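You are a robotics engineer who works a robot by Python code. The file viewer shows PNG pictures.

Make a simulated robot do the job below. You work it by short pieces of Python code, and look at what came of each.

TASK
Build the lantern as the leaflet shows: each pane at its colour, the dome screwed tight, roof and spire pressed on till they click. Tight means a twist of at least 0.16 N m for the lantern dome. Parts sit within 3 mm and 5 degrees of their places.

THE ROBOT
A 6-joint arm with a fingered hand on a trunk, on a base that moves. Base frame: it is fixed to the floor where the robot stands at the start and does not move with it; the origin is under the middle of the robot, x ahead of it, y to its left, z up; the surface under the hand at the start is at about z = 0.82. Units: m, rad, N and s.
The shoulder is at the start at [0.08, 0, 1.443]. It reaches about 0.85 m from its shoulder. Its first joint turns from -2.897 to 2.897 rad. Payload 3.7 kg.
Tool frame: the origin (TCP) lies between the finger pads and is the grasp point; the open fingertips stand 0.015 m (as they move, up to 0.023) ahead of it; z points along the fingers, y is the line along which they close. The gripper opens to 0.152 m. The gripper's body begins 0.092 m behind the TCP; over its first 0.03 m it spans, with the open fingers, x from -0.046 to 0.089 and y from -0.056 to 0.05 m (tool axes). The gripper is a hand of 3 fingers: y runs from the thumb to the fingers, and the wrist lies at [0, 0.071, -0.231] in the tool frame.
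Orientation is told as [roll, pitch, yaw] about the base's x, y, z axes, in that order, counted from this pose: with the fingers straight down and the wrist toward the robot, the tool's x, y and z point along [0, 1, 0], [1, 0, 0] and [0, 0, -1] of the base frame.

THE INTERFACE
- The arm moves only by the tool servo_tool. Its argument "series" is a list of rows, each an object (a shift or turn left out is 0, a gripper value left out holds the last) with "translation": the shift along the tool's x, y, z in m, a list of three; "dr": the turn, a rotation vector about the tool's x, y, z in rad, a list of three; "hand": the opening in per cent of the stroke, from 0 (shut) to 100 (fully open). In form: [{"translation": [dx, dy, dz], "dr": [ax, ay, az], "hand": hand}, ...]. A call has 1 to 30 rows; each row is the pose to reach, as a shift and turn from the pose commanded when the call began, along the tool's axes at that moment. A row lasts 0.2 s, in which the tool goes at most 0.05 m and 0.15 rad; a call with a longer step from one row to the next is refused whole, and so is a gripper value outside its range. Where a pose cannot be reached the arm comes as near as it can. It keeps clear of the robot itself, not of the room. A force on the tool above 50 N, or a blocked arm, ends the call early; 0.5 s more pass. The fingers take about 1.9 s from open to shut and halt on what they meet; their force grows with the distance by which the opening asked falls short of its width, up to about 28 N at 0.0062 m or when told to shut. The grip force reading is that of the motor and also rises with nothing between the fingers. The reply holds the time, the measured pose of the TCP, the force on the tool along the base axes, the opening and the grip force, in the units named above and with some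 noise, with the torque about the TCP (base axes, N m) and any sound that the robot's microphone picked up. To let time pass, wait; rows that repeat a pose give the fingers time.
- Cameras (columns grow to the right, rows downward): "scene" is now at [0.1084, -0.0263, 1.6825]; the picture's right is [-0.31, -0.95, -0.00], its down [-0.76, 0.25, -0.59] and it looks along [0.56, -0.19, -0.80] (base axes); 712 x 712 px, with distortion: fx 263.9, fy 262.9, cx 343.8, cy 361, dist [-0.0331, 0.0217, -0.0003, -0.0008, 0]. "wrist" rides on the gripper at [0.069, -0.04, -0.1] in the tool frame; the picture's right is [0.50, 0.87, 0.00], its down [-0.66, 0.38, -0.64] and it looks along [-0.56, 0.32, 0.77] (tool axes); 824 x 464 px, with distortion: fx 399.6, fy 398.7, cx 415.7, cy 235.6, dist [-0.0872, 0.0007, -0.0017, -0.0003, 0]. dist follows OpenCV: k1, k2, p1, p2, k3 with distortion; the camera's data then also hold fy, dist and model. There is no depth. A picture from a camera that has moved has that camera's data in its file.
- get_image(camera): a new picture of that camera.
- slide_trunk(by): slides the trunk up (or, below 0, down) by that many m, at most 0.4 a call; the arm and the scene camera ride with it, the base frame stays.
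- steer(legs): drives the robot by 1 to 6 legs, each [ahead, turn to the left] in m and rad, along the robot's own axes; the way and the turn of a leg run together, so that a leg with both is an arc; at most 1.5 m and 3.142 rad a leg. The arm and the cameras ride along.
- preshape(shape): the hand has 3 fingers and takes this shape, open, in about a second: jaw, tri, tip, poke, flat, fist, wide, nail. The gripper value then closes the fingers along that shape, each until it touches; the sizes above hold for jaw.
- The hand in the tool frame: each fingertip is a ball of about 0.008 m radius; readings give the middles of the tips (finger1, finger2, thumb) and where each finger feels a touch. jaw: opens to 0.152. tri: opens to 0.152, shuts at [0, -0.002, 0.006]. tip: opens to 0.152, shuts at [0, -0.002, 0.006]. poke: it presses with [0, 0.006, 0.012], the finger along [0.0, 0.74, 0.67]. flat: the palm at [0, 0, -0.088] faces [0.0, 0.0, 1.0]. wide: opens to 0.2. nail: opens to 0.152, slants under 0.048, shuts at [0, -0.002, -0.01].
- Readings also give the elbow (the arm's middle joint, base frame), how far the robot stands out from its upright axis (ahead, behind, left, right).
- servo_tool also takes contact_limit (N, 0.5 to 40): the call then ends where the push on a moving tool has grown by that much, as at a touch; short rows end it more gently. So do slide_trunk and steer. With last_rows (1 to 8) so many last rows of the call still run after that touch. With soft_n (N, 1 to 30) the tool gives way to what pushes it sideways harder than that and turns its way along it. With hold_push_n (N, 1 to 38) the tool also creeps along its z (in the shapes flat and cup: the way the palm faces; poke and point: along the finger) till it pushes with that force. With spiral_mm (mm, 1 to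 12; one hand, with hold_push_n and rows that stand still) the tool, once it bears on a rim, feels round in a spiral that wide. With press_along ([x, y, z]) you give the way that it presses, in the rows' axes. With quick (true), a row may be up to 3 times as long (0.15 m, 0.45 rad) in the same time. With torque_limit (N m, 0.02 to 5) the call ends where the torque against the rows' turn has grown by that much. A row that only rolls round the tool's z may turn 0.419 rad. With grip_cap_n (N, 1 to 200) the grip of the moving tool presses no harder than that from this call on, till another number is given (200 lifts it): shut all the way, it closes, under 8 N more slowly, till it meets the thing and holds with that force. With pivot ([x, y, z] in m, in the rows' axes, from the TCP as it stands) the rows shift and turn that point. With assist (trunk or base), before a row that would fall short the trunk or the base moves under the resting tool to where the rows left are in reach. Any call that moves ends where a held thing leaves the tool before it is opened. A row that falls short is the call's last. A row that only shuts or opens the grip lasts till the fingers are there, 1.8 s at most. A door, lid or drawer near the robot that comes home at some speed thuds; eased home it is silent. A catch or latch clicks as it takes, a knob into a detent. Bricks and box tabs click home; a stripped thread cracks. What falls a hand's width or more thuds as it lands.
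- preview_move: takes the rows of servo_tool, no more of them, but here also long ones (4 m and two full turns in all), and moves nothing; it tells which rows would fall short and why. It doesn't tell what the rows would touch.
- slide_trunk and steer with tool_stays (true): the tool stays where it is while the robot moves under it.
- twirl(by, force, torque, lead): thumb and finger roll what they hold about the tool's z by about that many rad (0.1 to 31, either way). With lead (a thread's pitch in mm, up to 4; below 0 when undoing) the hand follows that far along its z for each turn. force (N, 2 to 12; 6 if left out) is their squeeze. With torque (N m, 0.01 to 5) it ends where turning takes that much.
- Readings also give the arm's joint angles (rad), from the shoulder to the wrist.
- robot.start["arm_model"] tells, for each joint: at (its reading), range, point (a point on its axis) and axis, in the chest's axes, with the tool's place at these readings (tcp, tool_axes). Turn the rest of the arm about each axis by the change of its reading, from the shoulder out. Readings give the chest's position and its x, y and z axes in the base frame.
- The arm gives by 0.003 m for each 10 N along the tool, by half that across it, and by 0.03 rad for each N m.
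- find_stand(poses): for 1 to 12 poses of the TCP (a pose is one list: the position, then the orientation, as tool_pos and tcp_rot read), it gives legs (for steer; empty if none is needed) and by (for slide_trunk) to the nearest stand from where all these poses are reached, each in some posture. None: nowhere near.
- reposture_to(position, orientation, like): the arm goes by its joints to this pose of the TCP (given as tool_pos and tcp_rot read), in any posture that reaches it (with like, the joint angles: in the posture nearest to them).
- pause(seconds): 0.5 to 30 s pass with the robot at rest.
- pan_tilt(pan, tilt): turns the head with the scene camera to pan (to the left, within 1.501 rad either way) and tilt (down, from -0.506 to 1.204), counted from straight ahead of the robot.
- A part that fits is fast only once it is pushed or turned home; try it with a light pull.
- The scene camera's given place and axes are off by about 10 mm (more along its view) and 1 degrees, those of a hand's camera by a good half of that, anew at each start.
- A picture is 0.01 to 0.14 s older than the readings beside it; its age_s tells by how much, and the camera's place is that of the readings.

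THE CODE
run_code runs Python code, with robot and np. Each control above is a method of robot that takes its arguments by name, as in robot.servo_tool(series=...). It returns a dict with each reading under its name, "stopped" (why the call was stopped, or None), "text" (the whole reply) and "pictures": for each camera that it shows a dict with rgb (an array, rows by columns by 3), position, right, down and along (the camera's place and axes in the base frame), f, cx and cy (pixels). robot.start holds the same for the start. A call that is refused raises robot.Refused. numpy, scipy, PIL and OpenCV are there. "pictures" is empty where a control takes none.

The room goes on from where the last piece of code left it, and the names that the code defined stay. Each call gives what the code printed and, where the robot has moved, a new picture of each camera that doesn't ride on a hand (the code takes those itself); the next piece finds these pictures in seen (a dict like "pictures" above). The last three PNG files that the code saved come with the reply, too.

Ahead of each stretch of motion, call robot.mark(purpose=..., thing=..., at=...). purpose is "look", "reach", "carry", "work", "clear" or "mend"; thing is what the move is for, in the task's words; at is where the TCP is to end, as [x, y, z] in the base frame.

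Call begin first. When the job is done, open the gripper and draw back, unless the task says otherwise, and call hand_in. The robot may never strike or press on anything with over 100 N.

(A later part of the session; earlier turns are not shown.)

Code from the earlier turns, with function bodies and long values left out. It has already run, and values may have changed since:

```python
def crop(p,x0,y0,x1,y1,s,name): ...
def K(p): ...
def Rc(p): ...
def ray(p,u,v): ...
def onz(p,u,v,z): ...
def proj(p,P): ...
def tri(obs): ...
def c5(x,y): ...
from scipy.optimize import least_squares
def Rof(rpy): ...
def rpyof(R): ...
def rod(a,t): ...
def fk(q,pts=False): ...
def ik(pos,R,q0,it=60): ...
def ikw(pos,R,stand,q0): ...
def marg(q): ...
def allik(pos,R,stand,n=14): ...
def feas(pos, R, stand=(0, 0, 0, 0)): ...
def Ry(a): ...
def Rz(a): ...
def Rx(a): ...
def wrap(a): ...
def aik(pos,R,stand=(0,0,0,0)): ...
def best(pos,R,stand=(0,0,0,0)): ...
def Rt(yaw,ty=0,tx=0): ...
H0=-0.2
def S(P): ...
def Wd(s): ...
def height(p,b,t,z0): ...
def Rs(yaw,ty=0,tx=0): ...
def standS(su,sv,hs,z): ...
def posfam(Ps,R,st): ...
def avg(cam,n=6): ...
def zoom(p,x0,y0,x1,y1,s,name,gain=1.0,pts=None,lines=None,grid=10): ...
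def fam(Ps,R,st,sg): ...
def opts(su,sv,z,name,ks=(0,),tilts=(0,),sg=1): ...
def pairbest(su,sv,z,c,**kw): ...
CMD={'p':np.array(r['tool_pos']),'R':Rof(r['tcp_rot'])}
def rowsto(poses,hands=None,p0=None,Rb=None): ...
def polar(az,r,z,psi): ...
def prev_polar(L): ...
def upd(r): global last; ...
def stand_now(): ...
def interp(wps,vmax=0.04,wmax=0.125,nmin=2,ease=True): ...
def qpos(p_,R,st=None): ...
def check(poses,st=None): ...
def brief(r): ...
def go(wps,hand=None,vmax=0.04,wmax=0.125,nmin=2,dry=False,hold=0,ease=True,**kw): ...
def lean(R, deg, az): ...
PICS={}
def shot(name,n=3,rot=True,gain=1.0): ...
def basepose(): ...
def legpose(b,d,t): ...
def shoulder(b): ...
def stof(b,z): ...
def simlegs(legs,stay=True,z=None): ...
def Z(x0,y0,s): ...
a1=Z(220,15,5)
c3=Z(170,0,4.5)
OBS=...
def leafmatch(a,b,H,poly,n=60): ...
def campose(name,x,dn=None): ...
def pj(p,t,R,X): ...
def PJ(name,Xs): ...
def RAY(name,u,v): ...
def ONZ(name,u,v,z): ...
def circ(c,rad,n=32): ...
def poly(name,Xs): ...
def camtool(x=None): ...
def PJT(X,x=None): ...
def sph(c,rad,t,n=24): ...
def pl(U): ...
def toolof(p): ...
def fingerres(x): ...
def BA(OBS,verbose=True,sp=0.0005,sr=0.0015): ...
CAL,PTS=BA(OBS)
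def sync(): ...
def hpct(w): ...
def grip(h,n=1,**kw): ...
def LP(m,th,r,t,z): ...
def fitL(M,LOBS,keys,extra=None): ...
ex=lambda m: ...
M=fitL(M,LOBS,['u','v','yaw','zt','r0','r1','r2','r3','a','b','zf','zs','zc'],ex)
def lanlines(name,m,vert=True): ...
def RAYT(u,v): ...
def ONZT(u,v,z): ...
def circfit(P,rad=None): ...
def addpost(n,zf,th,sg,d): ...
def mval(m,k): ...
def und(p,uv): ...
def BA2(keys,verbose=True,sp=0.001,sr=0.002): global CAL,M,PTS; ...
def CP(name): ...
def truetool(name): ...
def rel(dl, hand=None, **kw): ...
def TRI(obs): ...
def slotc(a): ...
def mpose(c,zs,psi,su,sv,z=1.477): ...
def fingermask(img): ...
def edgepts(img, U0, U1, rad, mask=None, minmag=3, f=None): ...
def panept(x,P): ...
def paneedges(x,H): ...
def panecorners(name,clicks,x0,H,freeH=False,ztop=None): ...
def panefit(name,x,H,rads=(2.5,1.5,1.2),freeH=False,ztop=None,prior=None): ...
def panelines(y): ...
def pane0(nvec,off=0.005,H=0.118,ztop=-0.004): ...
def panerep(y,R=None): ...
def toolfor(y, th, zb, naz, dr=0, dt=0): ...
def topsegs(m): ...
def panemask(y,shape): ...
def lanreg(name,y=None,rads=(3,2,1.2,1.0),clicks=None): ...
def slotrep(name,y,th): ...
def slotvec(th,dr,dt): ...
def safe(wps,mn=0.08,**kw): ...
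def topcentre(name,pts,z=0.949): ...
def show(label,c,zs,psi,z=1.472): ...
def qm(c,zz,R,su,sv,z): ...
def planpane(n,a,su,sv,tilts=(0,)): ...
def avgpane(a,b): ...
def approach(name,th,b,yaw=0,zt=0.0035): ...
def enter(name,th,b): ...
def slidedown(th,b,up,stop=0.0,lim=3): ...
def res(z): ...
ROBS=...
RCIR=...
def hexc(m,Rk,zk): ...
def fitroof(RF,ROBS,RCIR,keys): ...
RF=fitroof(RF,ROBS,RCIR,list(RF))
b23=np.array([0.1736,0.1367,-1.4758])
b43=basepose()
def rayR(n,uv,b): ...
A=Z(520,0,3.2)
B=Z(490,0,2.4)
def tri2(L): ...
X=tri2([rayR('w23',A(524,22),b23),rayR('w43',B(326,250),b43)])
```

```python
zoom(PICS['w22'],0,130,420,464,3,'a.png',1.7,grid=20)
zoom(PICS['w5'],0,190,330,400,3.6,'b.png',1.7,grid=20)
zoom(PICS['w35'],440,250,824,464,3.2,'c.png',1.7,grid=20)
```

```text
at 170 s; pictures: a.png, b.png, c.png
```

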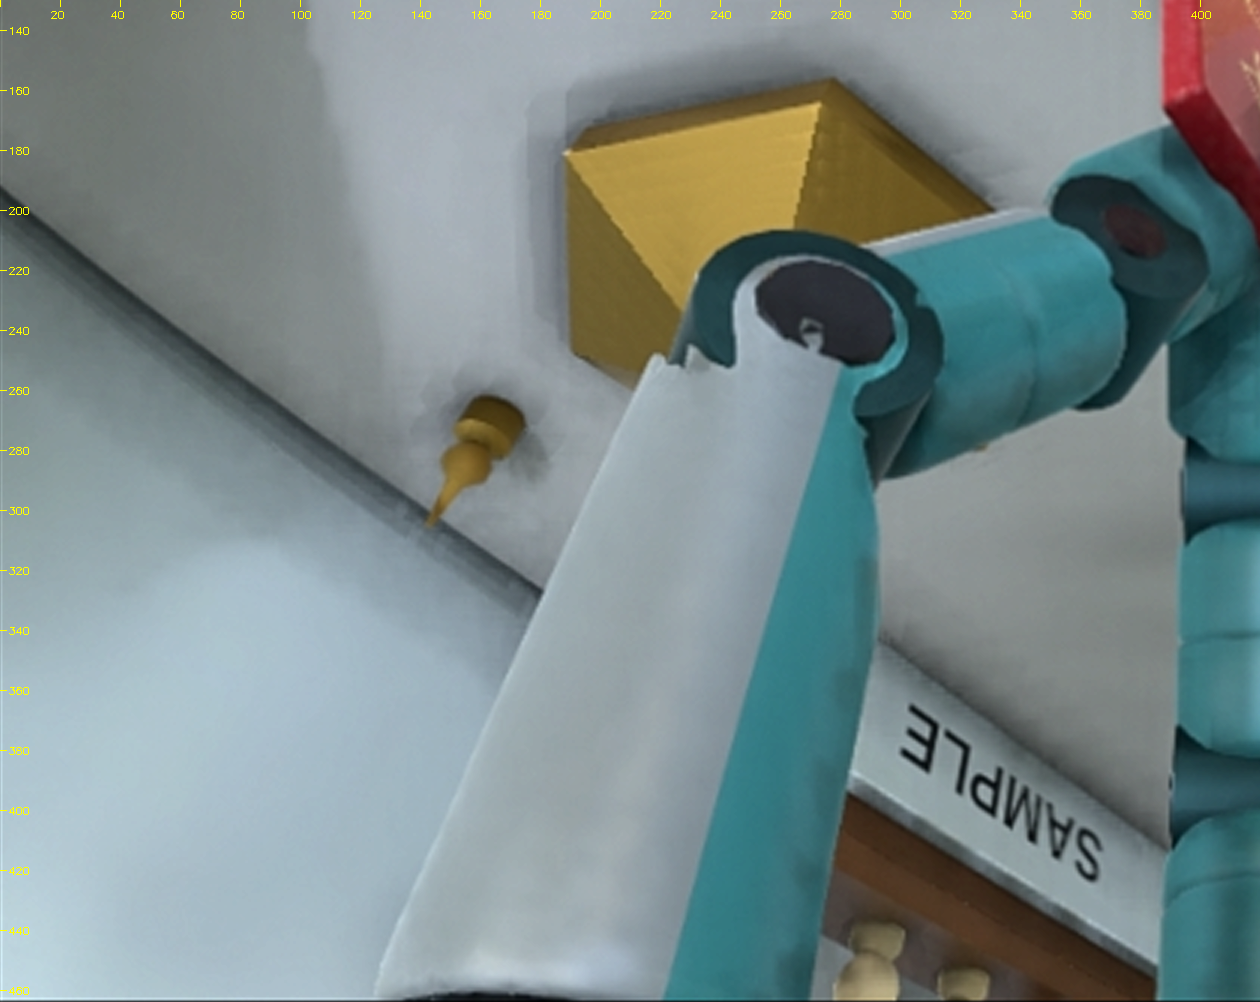

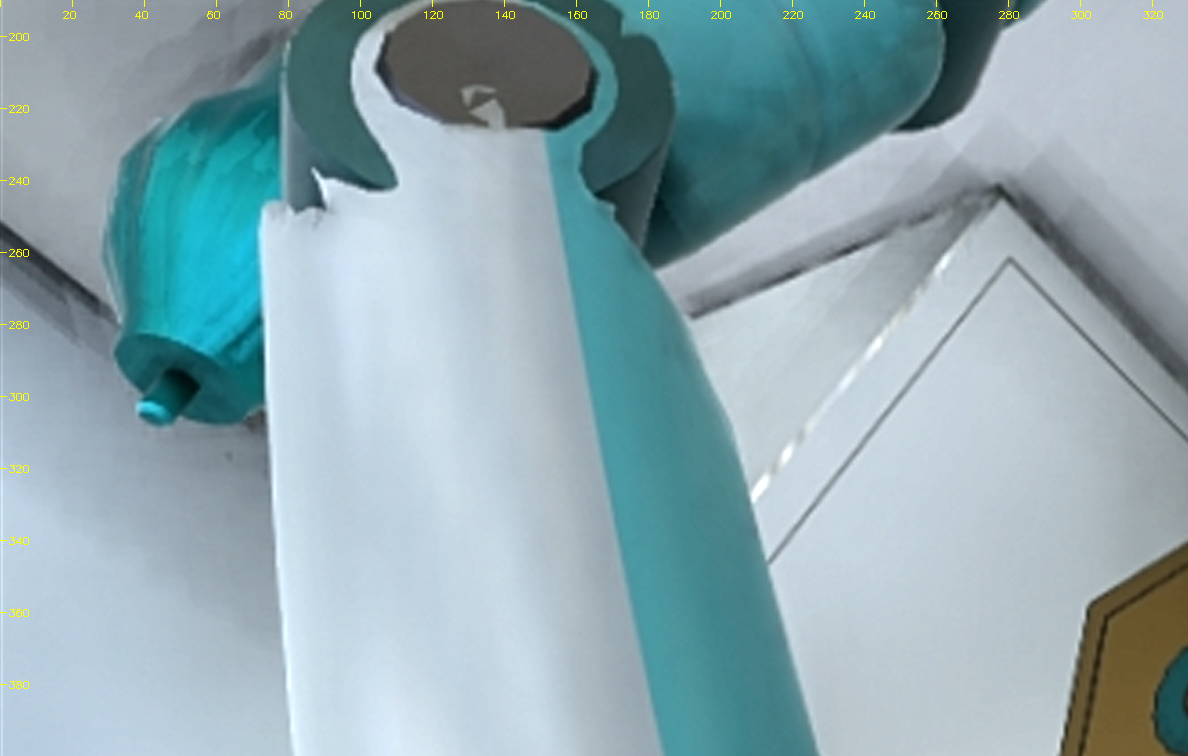

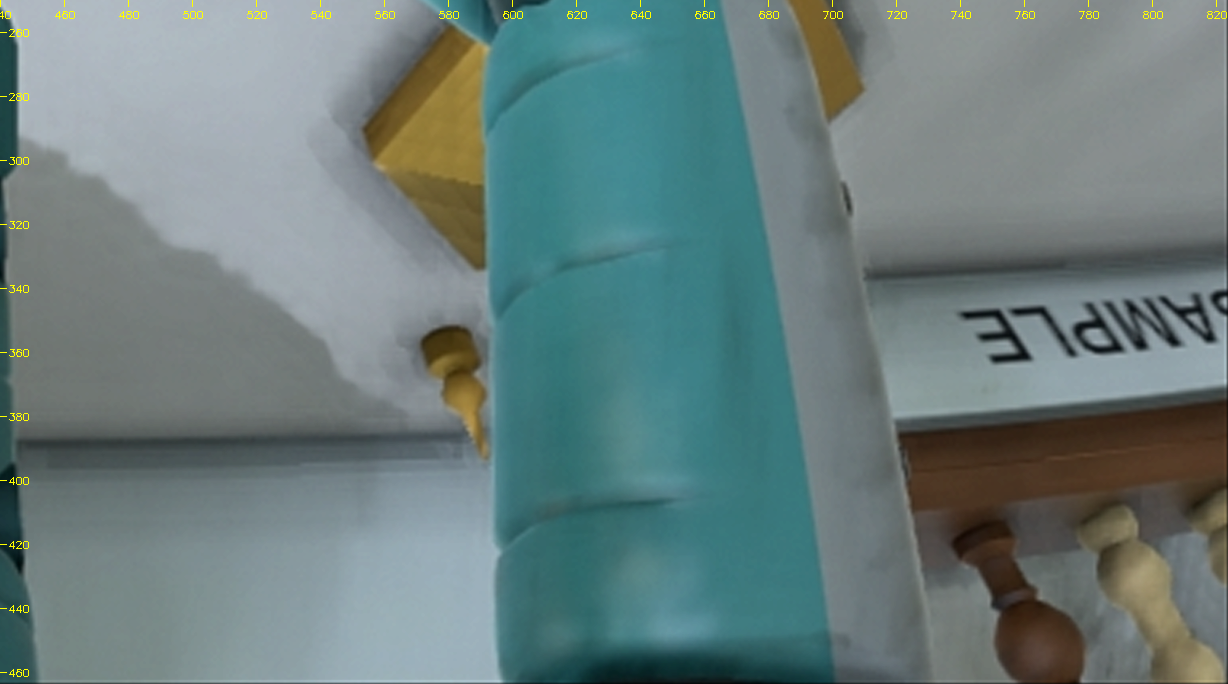

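```python
print('back edge',ONZ('w22',0,192,0.822),ONZ('w22',181,327,0.822),ONZ('w35',447,387,0.822),ONZ('w5',0,252,0.822),ONZ('w0',594,365,0.822))
print('prop',ONZ('w6',90/7+78,345,0.824),ONZ('w6',90,346,0.824),ONZ('w5',192,278,0.824),ONZ('w3',240,199,0.824))
print('sample',ONZ('w11',303,429,0.862),ONZ('w11',302,404,0.822),ONZ('w11',338,385,0.822),ONZ('w11',338,424,0.862))
for uv in ((238,327),(241,318),(236,307),(160,336),(207,262),(213,268),(124,268)): print(uv,ONZ('s1',*uv,0.822),ONZ('s1',*uv,0.862),ONZ('s1',*uv,1.1))
print(TRI([('s1',(206,263)),('s3',(182,188))]),TRI([('s1',(124,268)),('s3',(83,188))]))
print({k:S(v) for k,v in PTS.items()})
```

```text
back edge [1.0588 0.0976 0.822 ] [1.056  0.3268 0.822 ] [1.0598 0.0951 0.822 ] [ 1.0664 -0.4489  0.822 ] [ 1.0637 -0.5659  0.822 ]
prop [ 1.0456 -0.3602  0.824 ] [ 1.0477 -0.3596  0.824 ] [ 0.935  -0.3624  0.824 ] [ 1.0438 -0.3611  0.824 ]
sample [1.0406 0.3665 0.862 ] [1.0495 0.3629 0.822 ] [0.9644 0.3421 0.822 ] [0.9836 0.3764 0.862 ]
(238, 327) [0.9596 0.3494 0.822 ] [0.9199 0.3328 0.862 ] [0.6841 0.234  1.1   ]
(241, 318) [1.0151 0.342  0.822 ] [0.9729 0.3258 0.862 ] [0.7218 0.229  1.1   ]
(236, 307) [1.0922 0.3733 0.822 ] [1.0464 0.3555 0.862 ] [0.774  0.2502 1.1   ]
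(160, 336) [0.9443 0.6793 0.822 ] [0.9054 0.6474 0.862 ] [0.6738 0.4575 1.1   ]
(207, 262) [1.481  0.5757 0.822 ] [1.4172 0.5486 0.862 ] [1.0375 0.3873 1.1   ]
(213, 268) [1.4203 0.5333 0.822 ] [1.3593 0.5082 0.862 ] [0.9963 0.3586 1.1   ]
(124, 268) [1.4732 1.0088 0.822 ] [1.4097 0.9616 0.862 ] [1.0322 0.6809 1.1   ]
(array([0.9971, 0.3761, 1.1249]), [[-0.7, -0.8], [0.9, 1.1]]) (array([0.9997, 0.657 , 1.1218]), [[-0.3, -0.3], [0.5, 0.5]])
{'flame': array([ 0.737 , -0.407 ,  0.9159]), 'ctop': array([ 0.7371, -0.4077,  0.8934]), 'lfin': array([ 0.8569, -0.3532,  0.8325]), 'lfout': array([ 0.8555, -0.3622,  0.8243]), 'lfc': array([ 0.8744, -0.2531,  0.8648]), 'dometop': array([ 0.9636, -0.4234,  0.8802]), 'lfmid': array([ 0.9006, -0.3523,  0.9076]), 'lfLin': array([0.8486, 0.0434, 0.8351]), 'cup': array([ 0.6643, -0.1586,  0.8667]), 'baseR': array([ 0.668 , -0.2443,  0.8286]), 'lfTL': array([0.9951, 0.0582, 1.0864]), 'lfTR': array([ 0.9981, -0.3589,  1.0887]), 'spiretip': array([0.9903, 0.2534, 0.8688])}
at 170 s; pictures: none, as the robot has not moved
```

```python
def handsph(rt):
    L=[]
    rm=min(0.08,0.053+0.6*(rt-0.023))
    for d in ((0.866,0.5),(-0.866,0.5),(0,-1)):
        ch=[(rt,0.006,0.01),(rt+0.017*(1-rt/0.12)/0.81,-0.014,0.012),(rm,-0.045,0.015),(0.045,-0.092,0.015)]
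        for a,b in zip(ch[:-1],ch[1:]):
            for f in (0,0.33,0.66): r_,z_,s_=np.array(a)*(1-f)+np.array(b)*f;L.append((d[0]*r_,d[1]*r_,z_,s_))
    L+=[(0,0,-0.115,0.056),(0.069,-0.04,-0.105,0.024),(0.05,-0.029,-0.13,0.025),(0,0.01,-0.155,0.052),(0,0.04,-0.193,0.052),(0,0.071,-0.231,0.056)]
    return np.array(L)
def sdbox(P,c,h,R=None):
    q=(P-c) if R is None else (P-c)@R
    q=np.abs(q)-h;return np.linalg.norm(np.maximum(q,0),axis=1)+np.minimum(q.max(1),0)
_a=np.arctan2(0.998-0.854,1.089-0.824)
def obst(P,lan=1.09):
    return dict(wall=1.068-P[:,0],leaf=sdbox(P,np.array([0.928,-0.15,0.956]),np.array([0.004,0.212,0.153]),Ry(_a)),
      foot=sdbox(P,np.array([0.95,-0.15,0.824]),np.array([0.1,0.212,0.004])),
      sbase=sdbox(P,np.array([1.0,0.52,0.842]),np.array([0.047,0.178,0.022])),screen=sdbox(P,np.array([1.0,0.52,0.98]),np.array([0.022,0.17,0.16])),
      lantern=np.maximum(np.hypot(P[:,0]-0.6666,P[:,1]+0.1547)-0.08,P[:,2]-lan),ball=np.linalg.norm(P-[0.765,-0.54,0.835],axis=1)-0.02,rail=np.maximum(P[:,1]+0.62,P[:,2]-1.08))
def clear(Ps,R,rt,q=None,st=None,lan=1.02,skip=()):
    H=handsph(rt);P=np.array(Ps)+H[:,:3]@(Rz(-H0)@R).T;rad=H[:,3]
    if q is not None:
        _,_,J,_=fk(q,True);J=np.array([S(Rz(st[2])@j+[st[0],st[1],st[3]]) for j in J])
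        ex=[J[2]+f*(J[4]-J[2]) for f in np.linspace(0,1,6)]+[J[1]+f*(J[2]-J[1]) for f in (0.3,0.5,0.75)]
        P=np.vstack([P,ex]);rad=np.r_[rad,0.072,[0.058]*5,[0.065]*3]
    o={k:(v-rad).min() for k,v in obst(P,lan).items() if k not in skip};k=min(o,key=o.get);return o[k],k
DOME=np.array([0.958,-0.423,0.857]);SPI=np.array([0.9895,0.253,0.836])
for nm,P_,rt in (('dome',DOME,0.041),('spire',SPI,0.021)):
    print(nm)
    for ln in (0,8,15,22,30):
        res_=[]
        for psi in range(60,241,10):
            for az in ([0] if ln==0 else range(-60,121,15)):
                c,k=clear(P_,lean(Rs(psi),ln,az),rt,skip=('foot',));res_.append((round(c*1000),k,psi,az))
        res_.sort(reverse=True);print(' lean',ln,res_[:9] if ln else sorted(res_,key=lambda t:t[2]))
```

```text
dome
 lean 0 [(-55, 'leaf', 60, 0), (-45, 'leaf', 70, 0), (-34, 'leaf', 80, 0), (-26, 'leaf', 90, 0), (-22, 'leaf', 100, 0), (-17, 'leaf', 110, 0), (-10, 'leaf', 120, 0), (-4, 'leaf', 130, 0), (2, 'leaf', 140, 0), (4, 'leaf', 150, 0), (6, 'leaf', 160, 0), (7, 'leaf', 170, 0), (4, 'leaf', 180, 0), (2, 'leaf', 190, 0), (6, 'leaf', 200, 0), (7, 'leaf', 210, 0), (7, 'leaf', 220, 0), (7, 'leaf', 230, 0), (6, 'wall', 240, 0)]
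 lean 8 [(23, 'leaf', 150, 105), (23, 'leaf', 140, 90), (22, 'leaf', 150, 90), (21, 'leaf', 150, 120), (21, 'leaf', 140, 75), (20, 'leaf', 210, 75), (20, 'leaf', 140, 105), (20, 'leaf', 130, 75), (19, 'leaf', 210, 60)]
 lean 15 [(37, 'leaf', 140, 105), (36, 'leaf', 130, 90), (34, 'leaf', 130, 75), (34, 'leaf', 120, 75), (33, 'leaf', 140, 90), (32, 'leaf', 150, 120), (32, 'leaf', 130, 105), (32, 'leaf', 120, 90), (31, 'leaf', 130, 60)]
 lean 22 [(50, 'leaf', 120, 90), (47, 'leaf', 120, 75), (47, 'leaf', 110, 90), (46, 'leaf', 130, 90), (46, 'leaf', 110, 75), (43, 'wall', 130, 105), (43, 'wall', 120, 105), (42, 'leaf', 140, 105), (42, 'leaf', 120, 60)]
 lean 30 [(54, 'wall', 120, 90), (52, 'leaf', 120, 75), (49, 'leaf', 130, 90), (49, 'leaf', 110, 90), (48, 'leaf', 110, 75), (47, 'leaf', 110, 60), (44, 'leaf', 120, 60), (44, 'leaf', 110, 45), (42, 'leaf', 130, 75)]
spire
 lean 0 [(-20, 'screen', 60, 0), (-26, 'screen', 70, 0), (-29, 'screen', 80, 0), (-30, 'screen', 90, 0), (-29, 'screen', 100, 0), (-23, 'screen', 110, 0), (-13, 'screen', 120, 0), (-1, 'screen', 130, 0), (11, 'screen', 140, 0), (19, 'wall', 150, 0), (15, 'wall', 160, 0), (12, 'wall', 170, 0), (12, 'wall', 180, 0), (3, 'wall', 190, 0), (-7, 'wall', 200, 0), (-15, 'wall', 210, 0), (-20, 'wall', 220, 0), (-24, 'wall', 230, 0), (-25, 'wall', 240, 0)]
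 lean 8 [(31, 'wall', 130, 60), (31, 'screen', 130, 45), (29, 'wall', 140, 30), (29, 'screen', 130, 30), (29, 'sbase', 140, 15), (28, 'wall', 140, 45), (27, 'wall', 140, 60), (27, 'wall', 130, 75), (27, 'sbase', 140, 0)]
 lean 15 [(44, 'wall', 120, 45), (42, 'sbase', 120, 30), (39, 'sbase', 120, 15), (38, 'wall', 130, 45), (38, 'sbase', 130, 30), (37, 'wall', 120, 60), (37, 'wall', 110, 60), (36, 'wall', 130, 60), (36, 'screen', 110, 45)]
 lean 22 [(48, 'wall', 110, 30), (48, 'sbase', 120, 45), (46, 'sbase', 110, 15), (45, 'wall', 110, 45), (45, 'sbase', 120, 30), (44, 'wall', 120, 60), (42, 'wall', 130, 45), (42, 'wall', 100, 30), (42, 'screen', 100, 15)]
 lean 30 [(52, 'wall', 110, 30), (51, 'wall', 120, 45), (50, 'wall', 110, 45), (49, 'sbase', 120, 30), (48, 'wall', 100, 30), (48, 'wall', 100, 15), (48, 'sbase', 110, 15), (48, 'sbase', 100, 0), (47, 'wall', 120, 60)]
at 170 s; pictures: none, as the robot has not moved
```

```python
b0=basepose();print(b0)
def qq(P,R,bb,z):
    q=qpos(Wd(P),R,stof(bb,z));return 'X' if q is None else '%.2f/%.2f'%(marg(q),q[3])
for leg in ((0,1.74),(0.04,1.74),(0.03,1.5)):
    bb=legpose(b0,*leg);print(leg,bb,shoulder(bb))
    for psi in (132,140,150):
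        print('  ',psi,'hover',qq([0.849,0.261,1.05],Rs(psi),bb,1.475),'pick',[qq([0.849,0.261,0.877],Rs(psi),bb,z) for z in (1.3,1.34)],'place',[qq([0.6666,-0.1547,z],Rs(psi-11),bb,1.475) for z in (1.06,1.01)],[qq([0.6666,-0.1547,z],Rs(psi-11),bb,1.43) for z in (1.05,1.01)])
```

```text
[ 0.1826  0.0474 -1.4775]
(0, 1.74) [0.1826 0.0474 0.2625] [0.2599 0.0682]
   132 hover X pick ['X', 'X'] place ['0.36/1.75', '0.43/1.63'] ['0.32/1.81', '0.37/1.74']
   140 hover X pick ['X', 'X'] place ['0.23/1.77', '0.28/1.66'] ['0.20/1.84', '0.24/1.76']
   150 hover X pick ['0.29/0.32', 'X'] place ['0.07/1.79', '0.10/1.68'] ['0.05/1.86', '0.07/1.78']
(0.04, 1.74) [0.2115 0.0274 0.2625] [0.2887 0.0481]
   132 hover X pick ['X', 'X'] place ['0.36/1.90', '0.42/1.78'] ['0.28/1.96', '0.36/1.89']
   140 hover 0.49/0.53 pick ['0.51/0.54', 'X'] place ['0.23/1.92', '0.28/1.80'] ['0.20/1.98', '0.24/1.91']
   150 hover 0.67/0.71 pick ['0.68/0.72', '0.40/0.44'] place ['0.07/1.94', '0.10/1.82'] ['0.05/2.00', '0.07/1.93']
(0.03, 1.5) [0.203  0.0293 0.0225] [0.283  0.0311]
   132 hover X pick ['X', 'X'] place ['0.37/1.90', '0.46/1.78'] ['0.26/1.97', '0.39/1.89']
   140 hover X pick ['X', 'X'] place ['0.27/1.92', '0.32/1.81'] ['0.23/1.99', '0.27/1.91']
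   150 hover 0.45/0.48 pick ['0.46/0.50', 'X'] place ['0.11/1.94', '0.14/1.83'] ['0.08/2.01', '0.11/1.93']
at 170 s; pictures: none, as the robot has not moved
```

```python
leg=[0.065,1.76];bb=legpose(b0,*leg);print(bb,shoulder(bb))
print(qq([0.849,0.261,1.04],Rs(138),bb,1.475),qq([0.849,0.261,0.877],Rs(138),bb,1.32),qq([0.6666,-0.1547,1.06],Rs(127),bb,1.475))
sync();simlegs([leg])
robot.mark(purpose='reach',thing='roof',at=Wd([0.849,0.261,0.877]).tolist())
r=robot.steer(legs=[leg],tool_stays=True); upd(r); brief(r); print(basepose(),shoulder(basepose()))
sync()
r=safe([(Wd([0.72,0.05,1.035]),Rs(129)),(Wd([0.849,0.261,1.035]),Rs(138))],hand=hpct(0.07))
p=shot('w57',4); print(S(toolof(p)[0]))
```

```text
[0.2297 0.0154 0.2825] [0.3065 0.0377]
0.59/0.62 0.53/0.57 0.26/2.00
centre [0.2297 0.0154] head 16.2 sh [0.3065 0.0377] ['0.40/60', '0.38/33', '0.40/3', '0.45/-30']
t 184.9 stop None | S [ 0.6328 -0.1058  1.0167] rpy [  0.4    2.52 120.72] F [-0.7, 0.4, 0.2] T [-0.04, 0.02, 0.02] w 0.0213 g 0.0 q [0.522, 0.061, 0.0, 2.054, -0.504, -1.548, -2.494] chest [0.2251, -0.0306, 1.4772]
[0.2267 0.0147 0.2758] [0.3037 0.0365]
min margin 0.31
t 187.9 stop None | S [0.8478 0.2593 1.0355] rpy [  0.11   0.34 138.14] F [-0.7, 0.0, -0.7] T [0.01, -0.01, -0.01] w 0.0699 g 0.0 q [-0.23, 0.963, 0.0, 0.571, -0.681, -1.33, -1.808] chest [0.2247, -0.0308, 1.4772]
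    joints allow a turn about the tool's z of: [0.0, -0.873]
[0.8475 0.2606 1.036 ]
at 188 s; pictures: scene, w57.png
```

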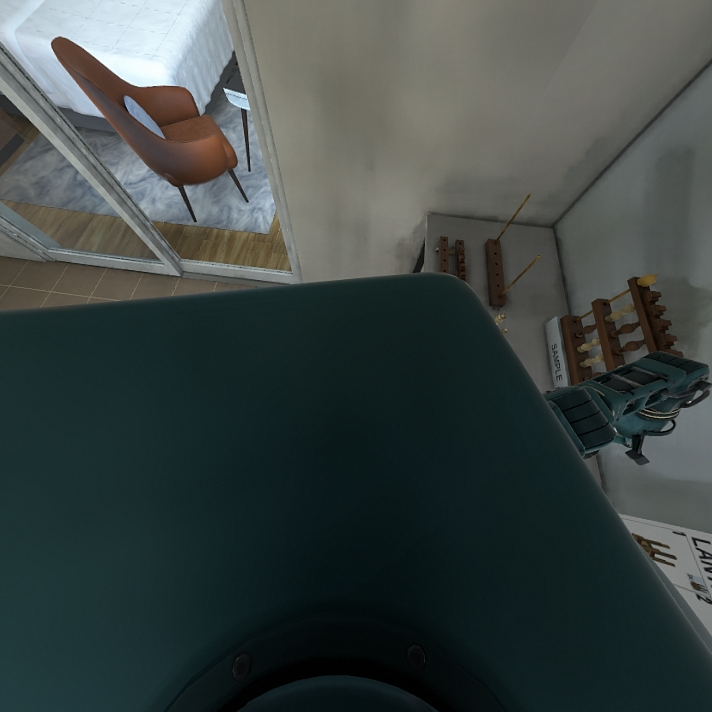

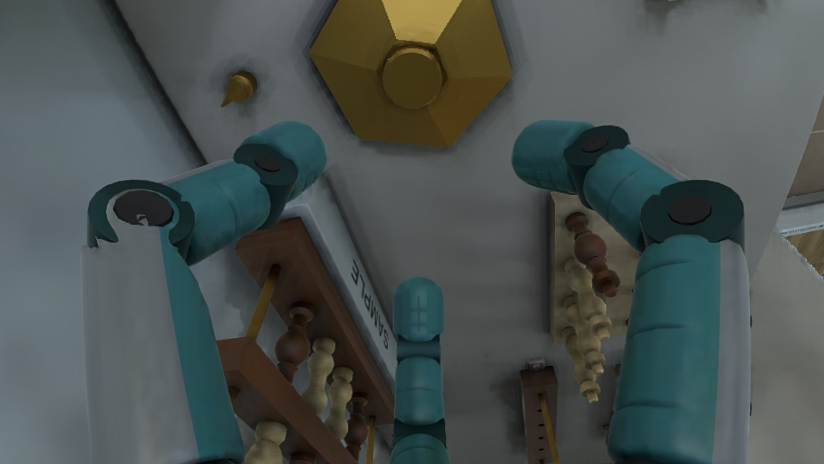

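```python
r=robot.slide_trunk(by=-0.13); upd(r); brief(r)
p=shot('w58',4); print(S(toolof(p)[0]))
zoom(PICS['w57'],295,0,525,160,5,'a.png',1.7,grid=10)
zoom(p,240,0,600,300,3.3,'b.png',1.7,grid=20)
```

```text
t 190.1 stop None | S [0.8483 0.2612 0.9059] rpy [  0.11   0.34 138.14] F [0.8, 0.2, -0.3] T [0.02, -0.02, -0.04] w 0.0699 g 0.1 q [-0.23, 0.965, 0.0, 0.567, -0.681, -1.328, -1.806] chest [0.2265, -0.0317, 1.3466]
[0.848  0.2606 0.9065]
at 190 s; pictures: scene, w58.png, a.png, b.png
```

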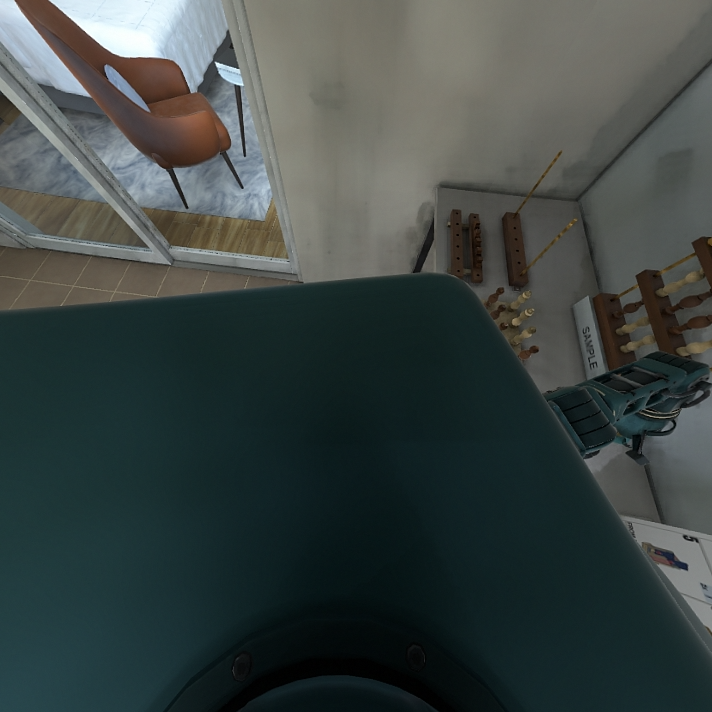

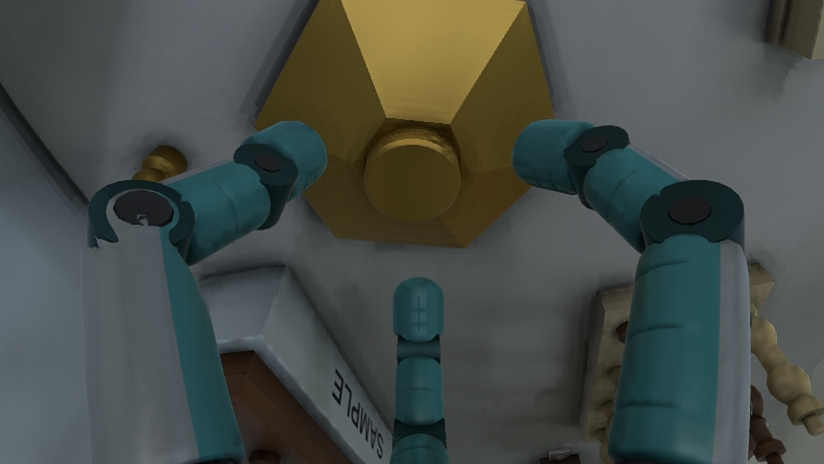

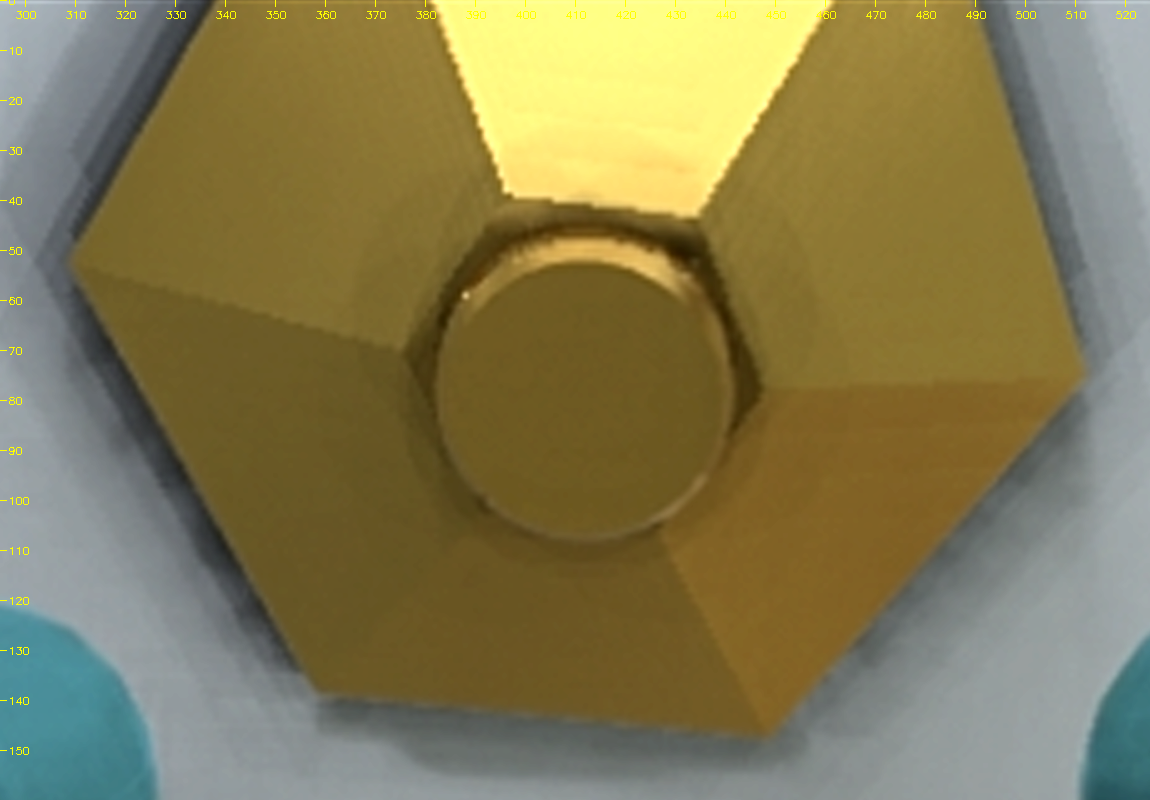

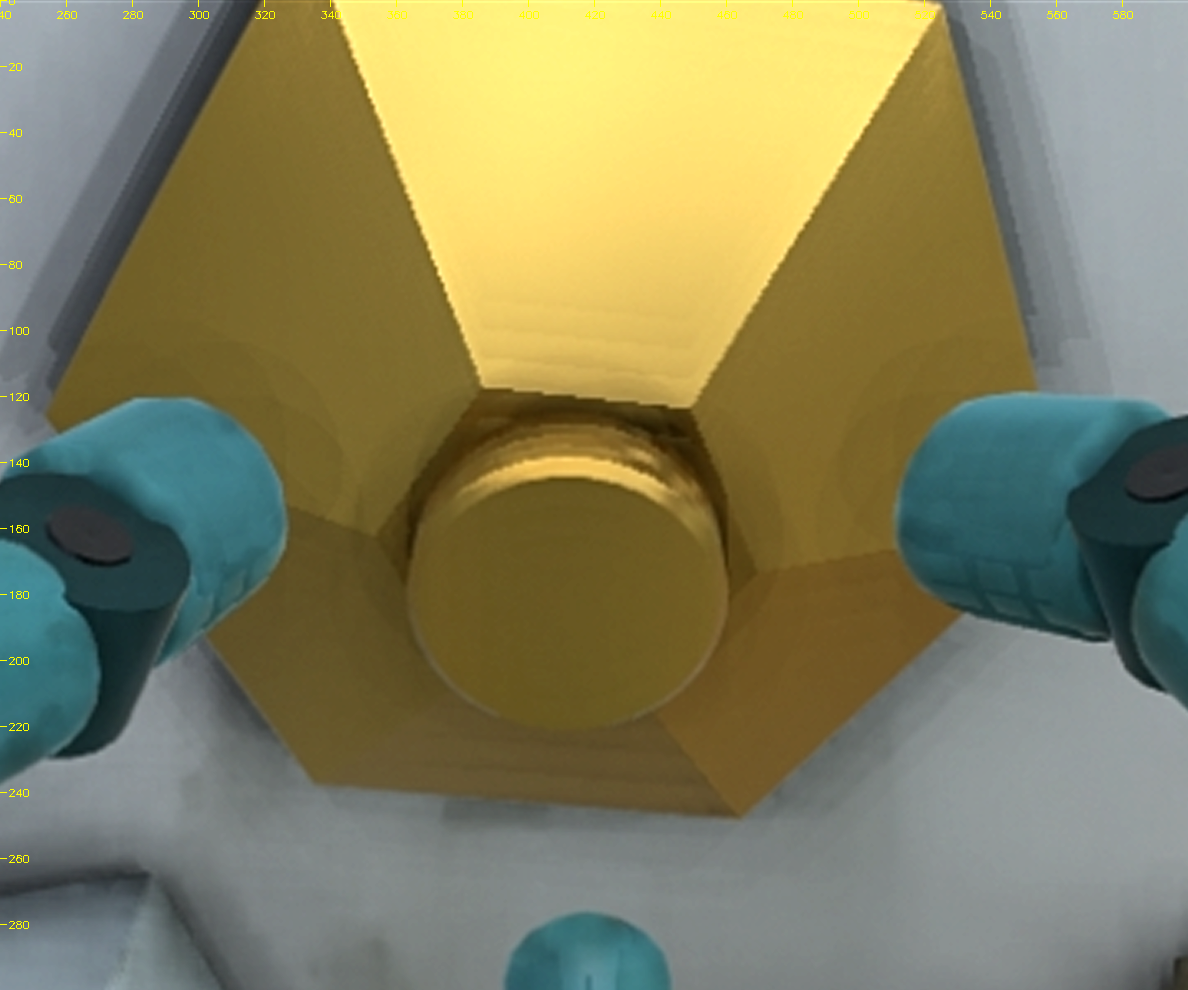

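```python
A=Z(295,0,5);B=Z(240,0,3.3)
R2=[('w57',A(*q),'R','z1') for q in ((68,263),(319,694),(772,740),(1087,375))]+[('w57',A(*q),'R2','z2') for q in ((507,196),(697,219),(763,391),(403,351))]
R2+=[('w58',B(*q),'R','z1') for q in ((315,785),(742,819),(941,6))]+[('w58',B(*q),'R2','z2') for q in ((482,387),(692,409),(755,572),(378,537))]
C2=[('w57',A(*q)) for q in ((436,395),(732,402),(585,541))]+[('w58',B(*q)) for q in ((407,592),(728,600),(568,730))]
RF=fitroof(RF,ROBS+R2+R2,RCIR+C2+C2,list(RF))
RF2=fitroof(RF,R2,C2,['u','v','yaw','R','z1','R2','z2','rn','z3'])
print(TRI([('w57',(222.5,106)),('w22',(135+93/12,250+665/12)),('w11',(255+232/12,340+632/12))]))
```

```text
{'u': 0.8516, 'v': 0.265, 'yaw': 11.9272, 'R': 0.0772, 'z0': 0.8207, 'z1': 0.8339, 'R2': 0.0253, 'z2': 0.8598, 'rn': 0.0193, 'z3': 0.8743}
[-2.  -0.9 -1.3  0.9 -1.   0.8 -1.5  0.3 -1.8  0.1 -1.7  0.6 -1.9 -0.3
 -3.  -0.1 -1.7  0.1 -1.6 -0.4  2.3 -1.   3.3 -1.   3.3 -0.2  2.8 -0.1
  2.9 -0.   2.1 -0.2  3.  -0.3  2.7 -1.3  2.4 -0.8  2.5 -0.5  3.6 -1.1
  0.1 -0.5 -0.1 -0.3  0.1 -0.7  0.8 -0.6  0.4 -0.7  0.3 -1.   0.8 -0.8
  0.4 -0.6  0.1  0.2 -0.1  0.4 -0.4 -0.2  0.3  0.7 -1.3  0.3 -0.  -0.1
 -0.4 -0.2  0.1 -0.5 -0.1 -0.3  0.1 -0.7  0.8 -0.6  0.4 -0.7  0.3 -1.
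  0.8 -0.8  0.4 -0.6  0.1  0.2 -0.1  0.4 -0.4 -0.2  0.3  0.7 -1.3  0.3
 -0.  -0.1 -0.4 -0.2 -2.9 -0.8  1.1 -1.2 -0.  -2.7  3.1 -2.3 -2.   0.5
  0.8  0.1  0.2  0.7  0.8 -1.1  0.8  0.1  0.2  0.7  0.8 -1.1]
{'u': 0.8518, 'v': 0.266, 'yaw': 11.8652, 'R': 0.0779, 'z0': 0.8207, 'z1': 0.8318, 'R2': 0.0256, 'z2': 0.8582, 'rn': 0.0201, 'z3': 0.8708}
[-0.  -0.2 -0.3  0.2  0.1 -0.1  0.9 -0.   0.3 -0.3  0.4 -0.5  1.  -0.2
  0.2 -0.1  0.1 -0.1 -0.3  0.2 -0.5  0.1  0.3  0.5 -1.2  0.2  0.  -0.
 -0.5 -0.3  0.2 -0.6 -0.2  0.1  0.3  0.1]
(array([0.9881, 0.2529, 0.871 ]), [[-1.3, -1.3], [1.0, 0.4], [0.1, 0.1]])
at 190 s; pictures: none, as the robot has not moved
```

```python
cc=circfit([ONZ('w58',*uv,0.873) for n,uv in C2 if n=='w58'],0.0195)[0];print(cc)
sync()
r=safe([(Wd([cc[0],cc[1],0.899]),Rs(138))],hand=hpct(0.054),vmax=0.01,nmin=3)
r=robot.slide_trunk(by=-0.0255,contact_limit=4); upd(r); brief(r)
p=shot('w59',3); print(S(toolof(p)[0]))
r=grip(0,2,grip_cap_n=26)
p=shot('w60',3)
```

```text
[0.8515 0.2649]
min margin 0.31
t 191.2 stop None | S [0.8525 0.2644 0.8994] rpy [ -0.17  -0.06 138.14] F [-1.2, 0.4, 0.8] T [-0.01, 0.0, -0.01] w 0.0499 g 0.1 q [-0.23, 1.035, 0.0, 0.386, -0.695, -1.241, -1.731] chest [0.2267, -0.0317, 1.3466]
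    joints allow a turn about the tool's z of: [0.0, -0.873]
t 193.3 stop None | S [0.852  0.2646 0.8726] rpy [ -0.23  -0.11 138.08] F [0.4, -0.1, -0.7] T [-0.02, -0.03, 0.03] w 0.0537 g 0.0 q [-0.23, 1.049, 0.0, 0.353, -0.698, -1.225, -1.717] chest [0.2269, -0.0325, 1.3218]
[0.8521 0.266  0.8728]
t 194.6 stop None | S [0.852  0.2651 0.8723] rpy [ -0.23  -0.23 138.08] F [0.7, -0.1, 1.6] T [0.05, 0.06, -0.06] w 0.0363 g 4.7 q [-0.23, 1.049, 0.0, 0.353, -0.696, -1.227, -1.719] chest [0.2266, -0.0327, 1.3218]
    mean force: [0.08, 0.06, 0.7]
    touch: [[0.0246, 0.0094, 0.0142], [-0.0198, 0.0164, 0.0128], [0.0003, -0.0203, 0.0056]]
    joints allow a turn about the tool's z of: [0.0, -0.873]
[[0.0231, 0.0142, 0.0068], [-0.0244, 0.0136, 0.0062], [0.0, -0.0259, 0.006]]
at 195 s; pictures: scene, w59.png, w60.png
```

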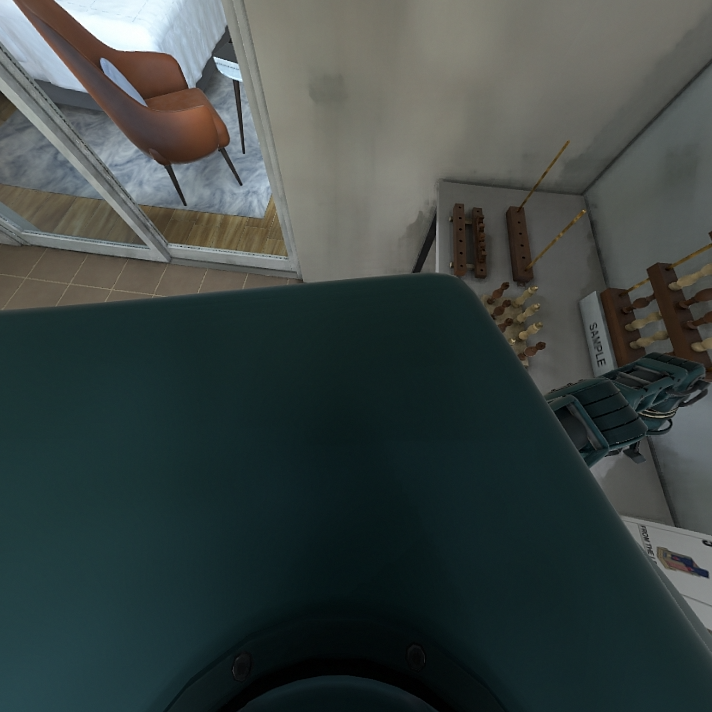

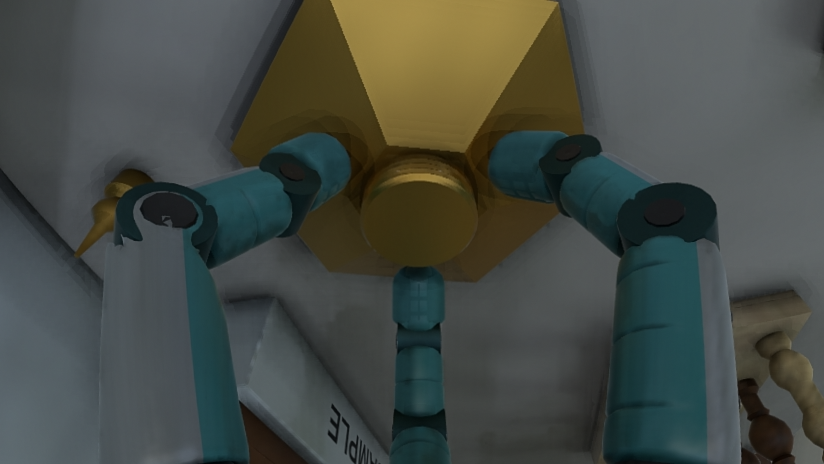

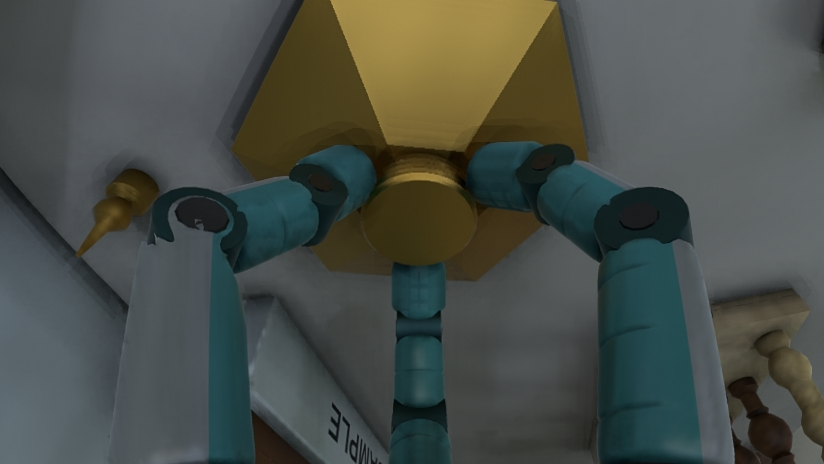

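```python
r=robot.pause(seconds=0.5)
print(r['text'])
upd(r)
p=shot('w61',2)
```

```text
t: 195.1
tool_pos: [0.8877, 0.0905, 0.8723]
tcp_rot: [-0.002, -0.004, 2.207]
ft_force: [1.3, -0.2, 2.2]
mean force: [0.68, -0.4, 2.4]
wrist_torque: [0.1, 0.06, -0.04]
gripper_width: 0.0365
grip_force: 5.1
shape: jaw
fingertips: [[0.0226, 0.012, 0.0057], [-0.0244, 0.0136, 0.0062], [0.0, -0.0259, 0.006]]
touch: [[0.0238, 0.0096, 0.0146], [-0.0197, 0.0159, 0.0131], [0.0, -0.0205, 0.006]]
joint angles: [-0.23, 1.051, 0.0, 0.351, -0.695, -1.227, -1.719]
elbow: [0.6056, 0.0671, 1.1837]
trunk travel left (down, up): [-0.681, 0.159]
robot x, y, heading: [0.2284, -0.0322, 0.072]
stands out: [0.719, 0.268, 0.304, 0.304]
chest position: [0.2267, -0.0327, 1.3218]
chest axes: [[0.9972, 0.075, 0.0001], [-0.075, 0.9972, 0.0001], [-0.0001, -0.0001, 1.0]]
head pan, tilt: [1.452, 1.201]
at 195 s; pictures: scene, w61.png
```

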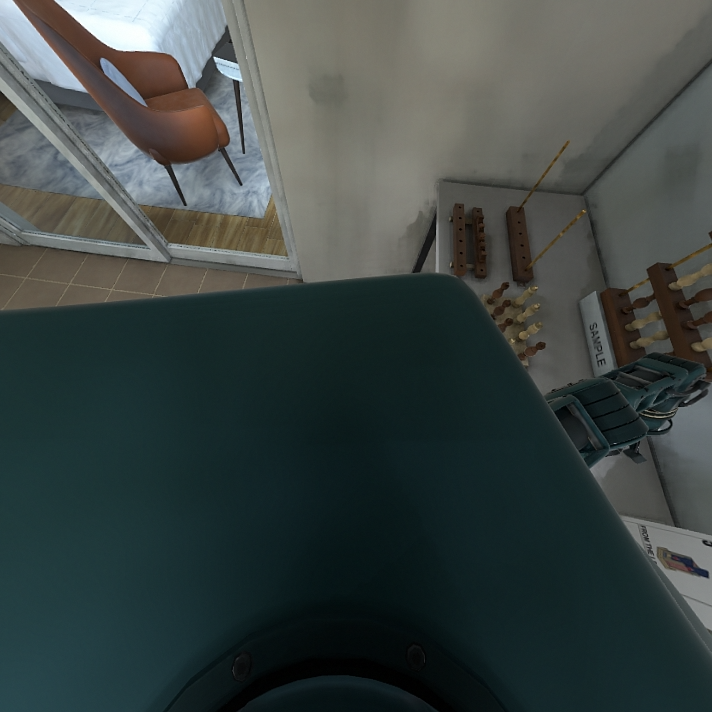

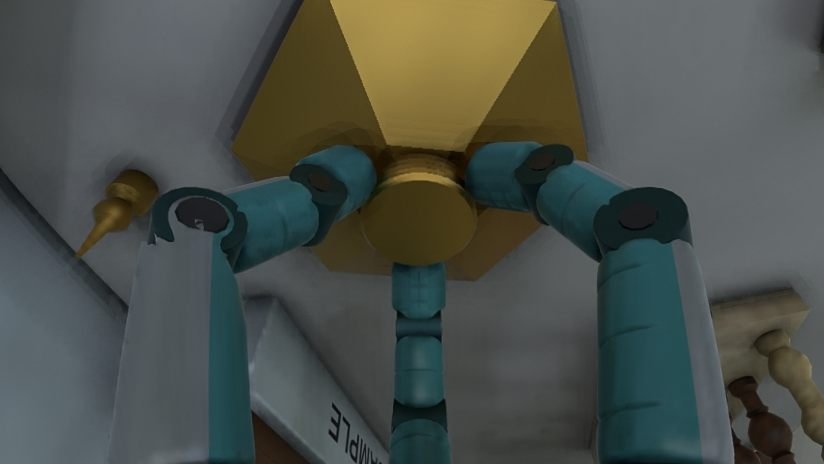

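```python
print(sync())
robot.mark(purpose='reach',thing='roof',at=Wd(S(CMD['p'])+[0,0,0.002]).tolist())
r=robot.servo_tool(series=[{'hand':float(hpct(0.043))},{'translation':[0,0,-0.0022],'hand':float(hpct(0.043))},{'translation':[0,0,-0.0022],'hand':0.},{'translation':[0,0,-0.0022],'hand':0.},{'translation':[0,0,-0.0022],'hand':0.}],grip_cap_n=26)
upd(r);print(r['text'])
p=shot('w62',2);print(sync())
```

```text
[0.8527 0.264  0.8729]
t: 197.4
tool_pos: [0.8878, 0.0914, 0.8741]
tcp_rot: [-0.005, -0.004, 2.21]
ft_force: [-0.5, 0.9, 0.3]
mean force: [-0.08, 0.22, 0.13]
wrist_torque: [0.13, 0.0, -0.01]
gripper_width: 0.0359
grip_force: 18.0
shape: jaw
fingertips: [[0.0213, 0.0121, 0.0047], [-0.0216, 0.0125, 0.0057], [0.0, -0.0251, 0.0055]]
touch: [[0.0182, 0.0089, 0.0066], [-0.0187, 0.0126, 0.0098], [-0.0002, -0.02, 0.0056]]
joint angles: [-0.23, 1.03, 0.0, 0.401, -0.688, -1.248, -1.738]
elbow: [0.6039, 0.0699, 1.1761]
joints allow a turn about the tool's z of: [0.0, -0.873]
trunk travel left (down, up): [-0.681, 0.159]
robot x, y, heading: [0.2284, -0.0322, 0.072]
stands out: [0.719, 0.268, 0.304, 0.304]
chest position: [0.2269, -0.0326, 1.3218]
chest axes: [[0.9972, 0.0751, -0.0001], [-0.0751, 0.9972, 0.0], [0.0001, 0.0, 1.0]]
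head pan, tilt: [1.452, 1.201]
[0.8503 0.2658 0.8741]
at 197 s; pictures: scene, w62.png
```

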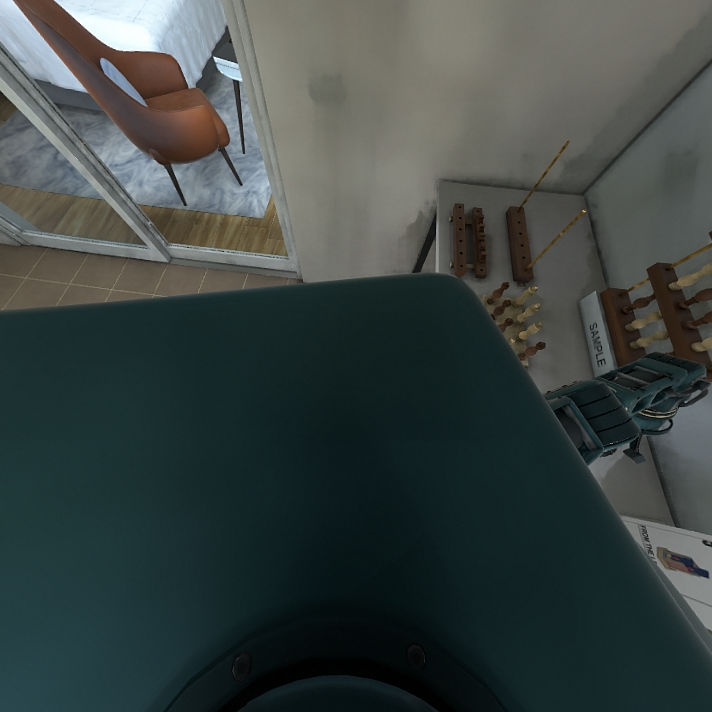

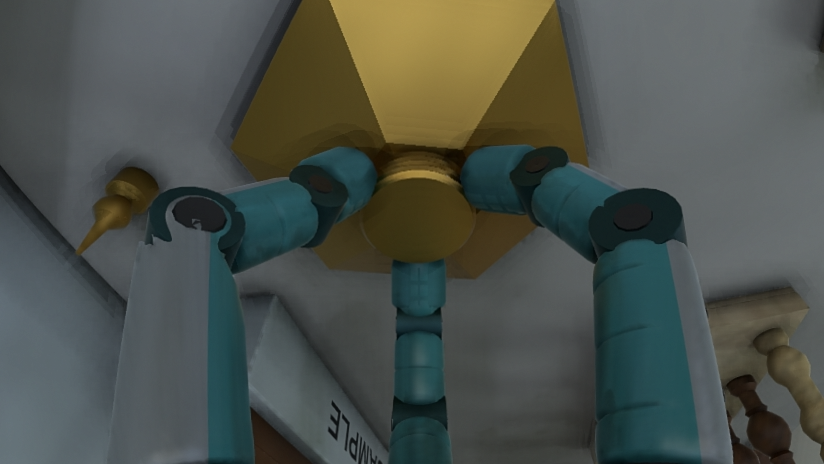

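```python
robot.mark(purpose='carry',thing='roof',at=Wd([0.6666,-0.1547,1.015]).tolist())
r=robot.slide_trunk(by=0.155);upd(r);print(r['text'])
p=shot('w63',4);print(sync())
print(RF)
print(M)
```

```text
t: 200.0
tool_pos: [0.8868, 0.0886, 1.029]
tcp_rot: [-0.003, -0.003, 2.211]
ft_force: [-0.2, -0.6, -3.2]
wrist_torque: [0.0, 0.04, -0.02]
gripper_width: 0.0358
grip_force: 25.6
shape: jaw
fingertips: [[0.0213, 0.0121, 0.0047], [-0.0216, 0.0125, 0.0057], [-0.0005, -0.025, 0.0043]]
touch: [[0.0176, 0.0085, 0.0067], [-0.0175, 0.0113, 0.0072], [0.0001, -0.0198, 0.0052]]
joint angles: [-0.23, 1.025, 0.0, 0.408, -0.691, -1.25, -1.74]
elbow: [0.5976, 0.0713, 1.3313]
trunk travel left (down, up): [-0.838, 0.002]
robot x, y, heading: [0.2284, -0.0322, 0.072]
stands out: [0.719, 0.268, 0.304, 0.304]
chest position: [0.2266, -0.0305, 1.4773]
chest axes: [[0.9972, 0.0751, -0.0005], [-0.0751, 0.9972, -0.0001], [0.0005, 0.0002, 1.0]]
head pan, tilt: [1.452, 1.201]
[0.8516 0.2663 1.0293]
{'u': np.float64(0.8516402859526978), 'v': np.float64(0.2650415564079661), 'yaw': np.float64(11.927239197384598), 'R': np.float64(0.07721412796531262), 'z0': np.float64(0.8207077976809655), 'z1': np.float64(0.8338554556031224), 'R2': np.float64(0.025300669550788954), 'z2': np.float64(0.8598370957148082), 'rn': np.float64(0.019312802111132184), 'z3': np.float64(0.8743038280283562)}
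{'u': np.float64(0.6666321863440322), 'v': np.float64(-0.15472566261873394), 'yaw': np.float64(0.8099329385438423), 'zt': np.float64(0.9703922013648031), 'r0': np.float64(0.04939073366267268), 'r1': np.float64(0.05227783764764046), 'r2': np.float64(0.05835250562758657), 'r3': np.float64(0.061175250670613315), 'a': np.float64(0.023291431239846446), 'b': np.float64(0.027564394417002352), 'zf': np.float64(0.8504833462319954), 'zs': np.float64(0.8633253516243795), 'zc': np.float64(0.8635069429945014), 'rc': np.float64(0.01798502074487898), 'Rb': 0.088, 'zb': 0.829, 'ro': np.float64(0.021192315559952806)}
at 200 s; pictures: scene, w63.png
```

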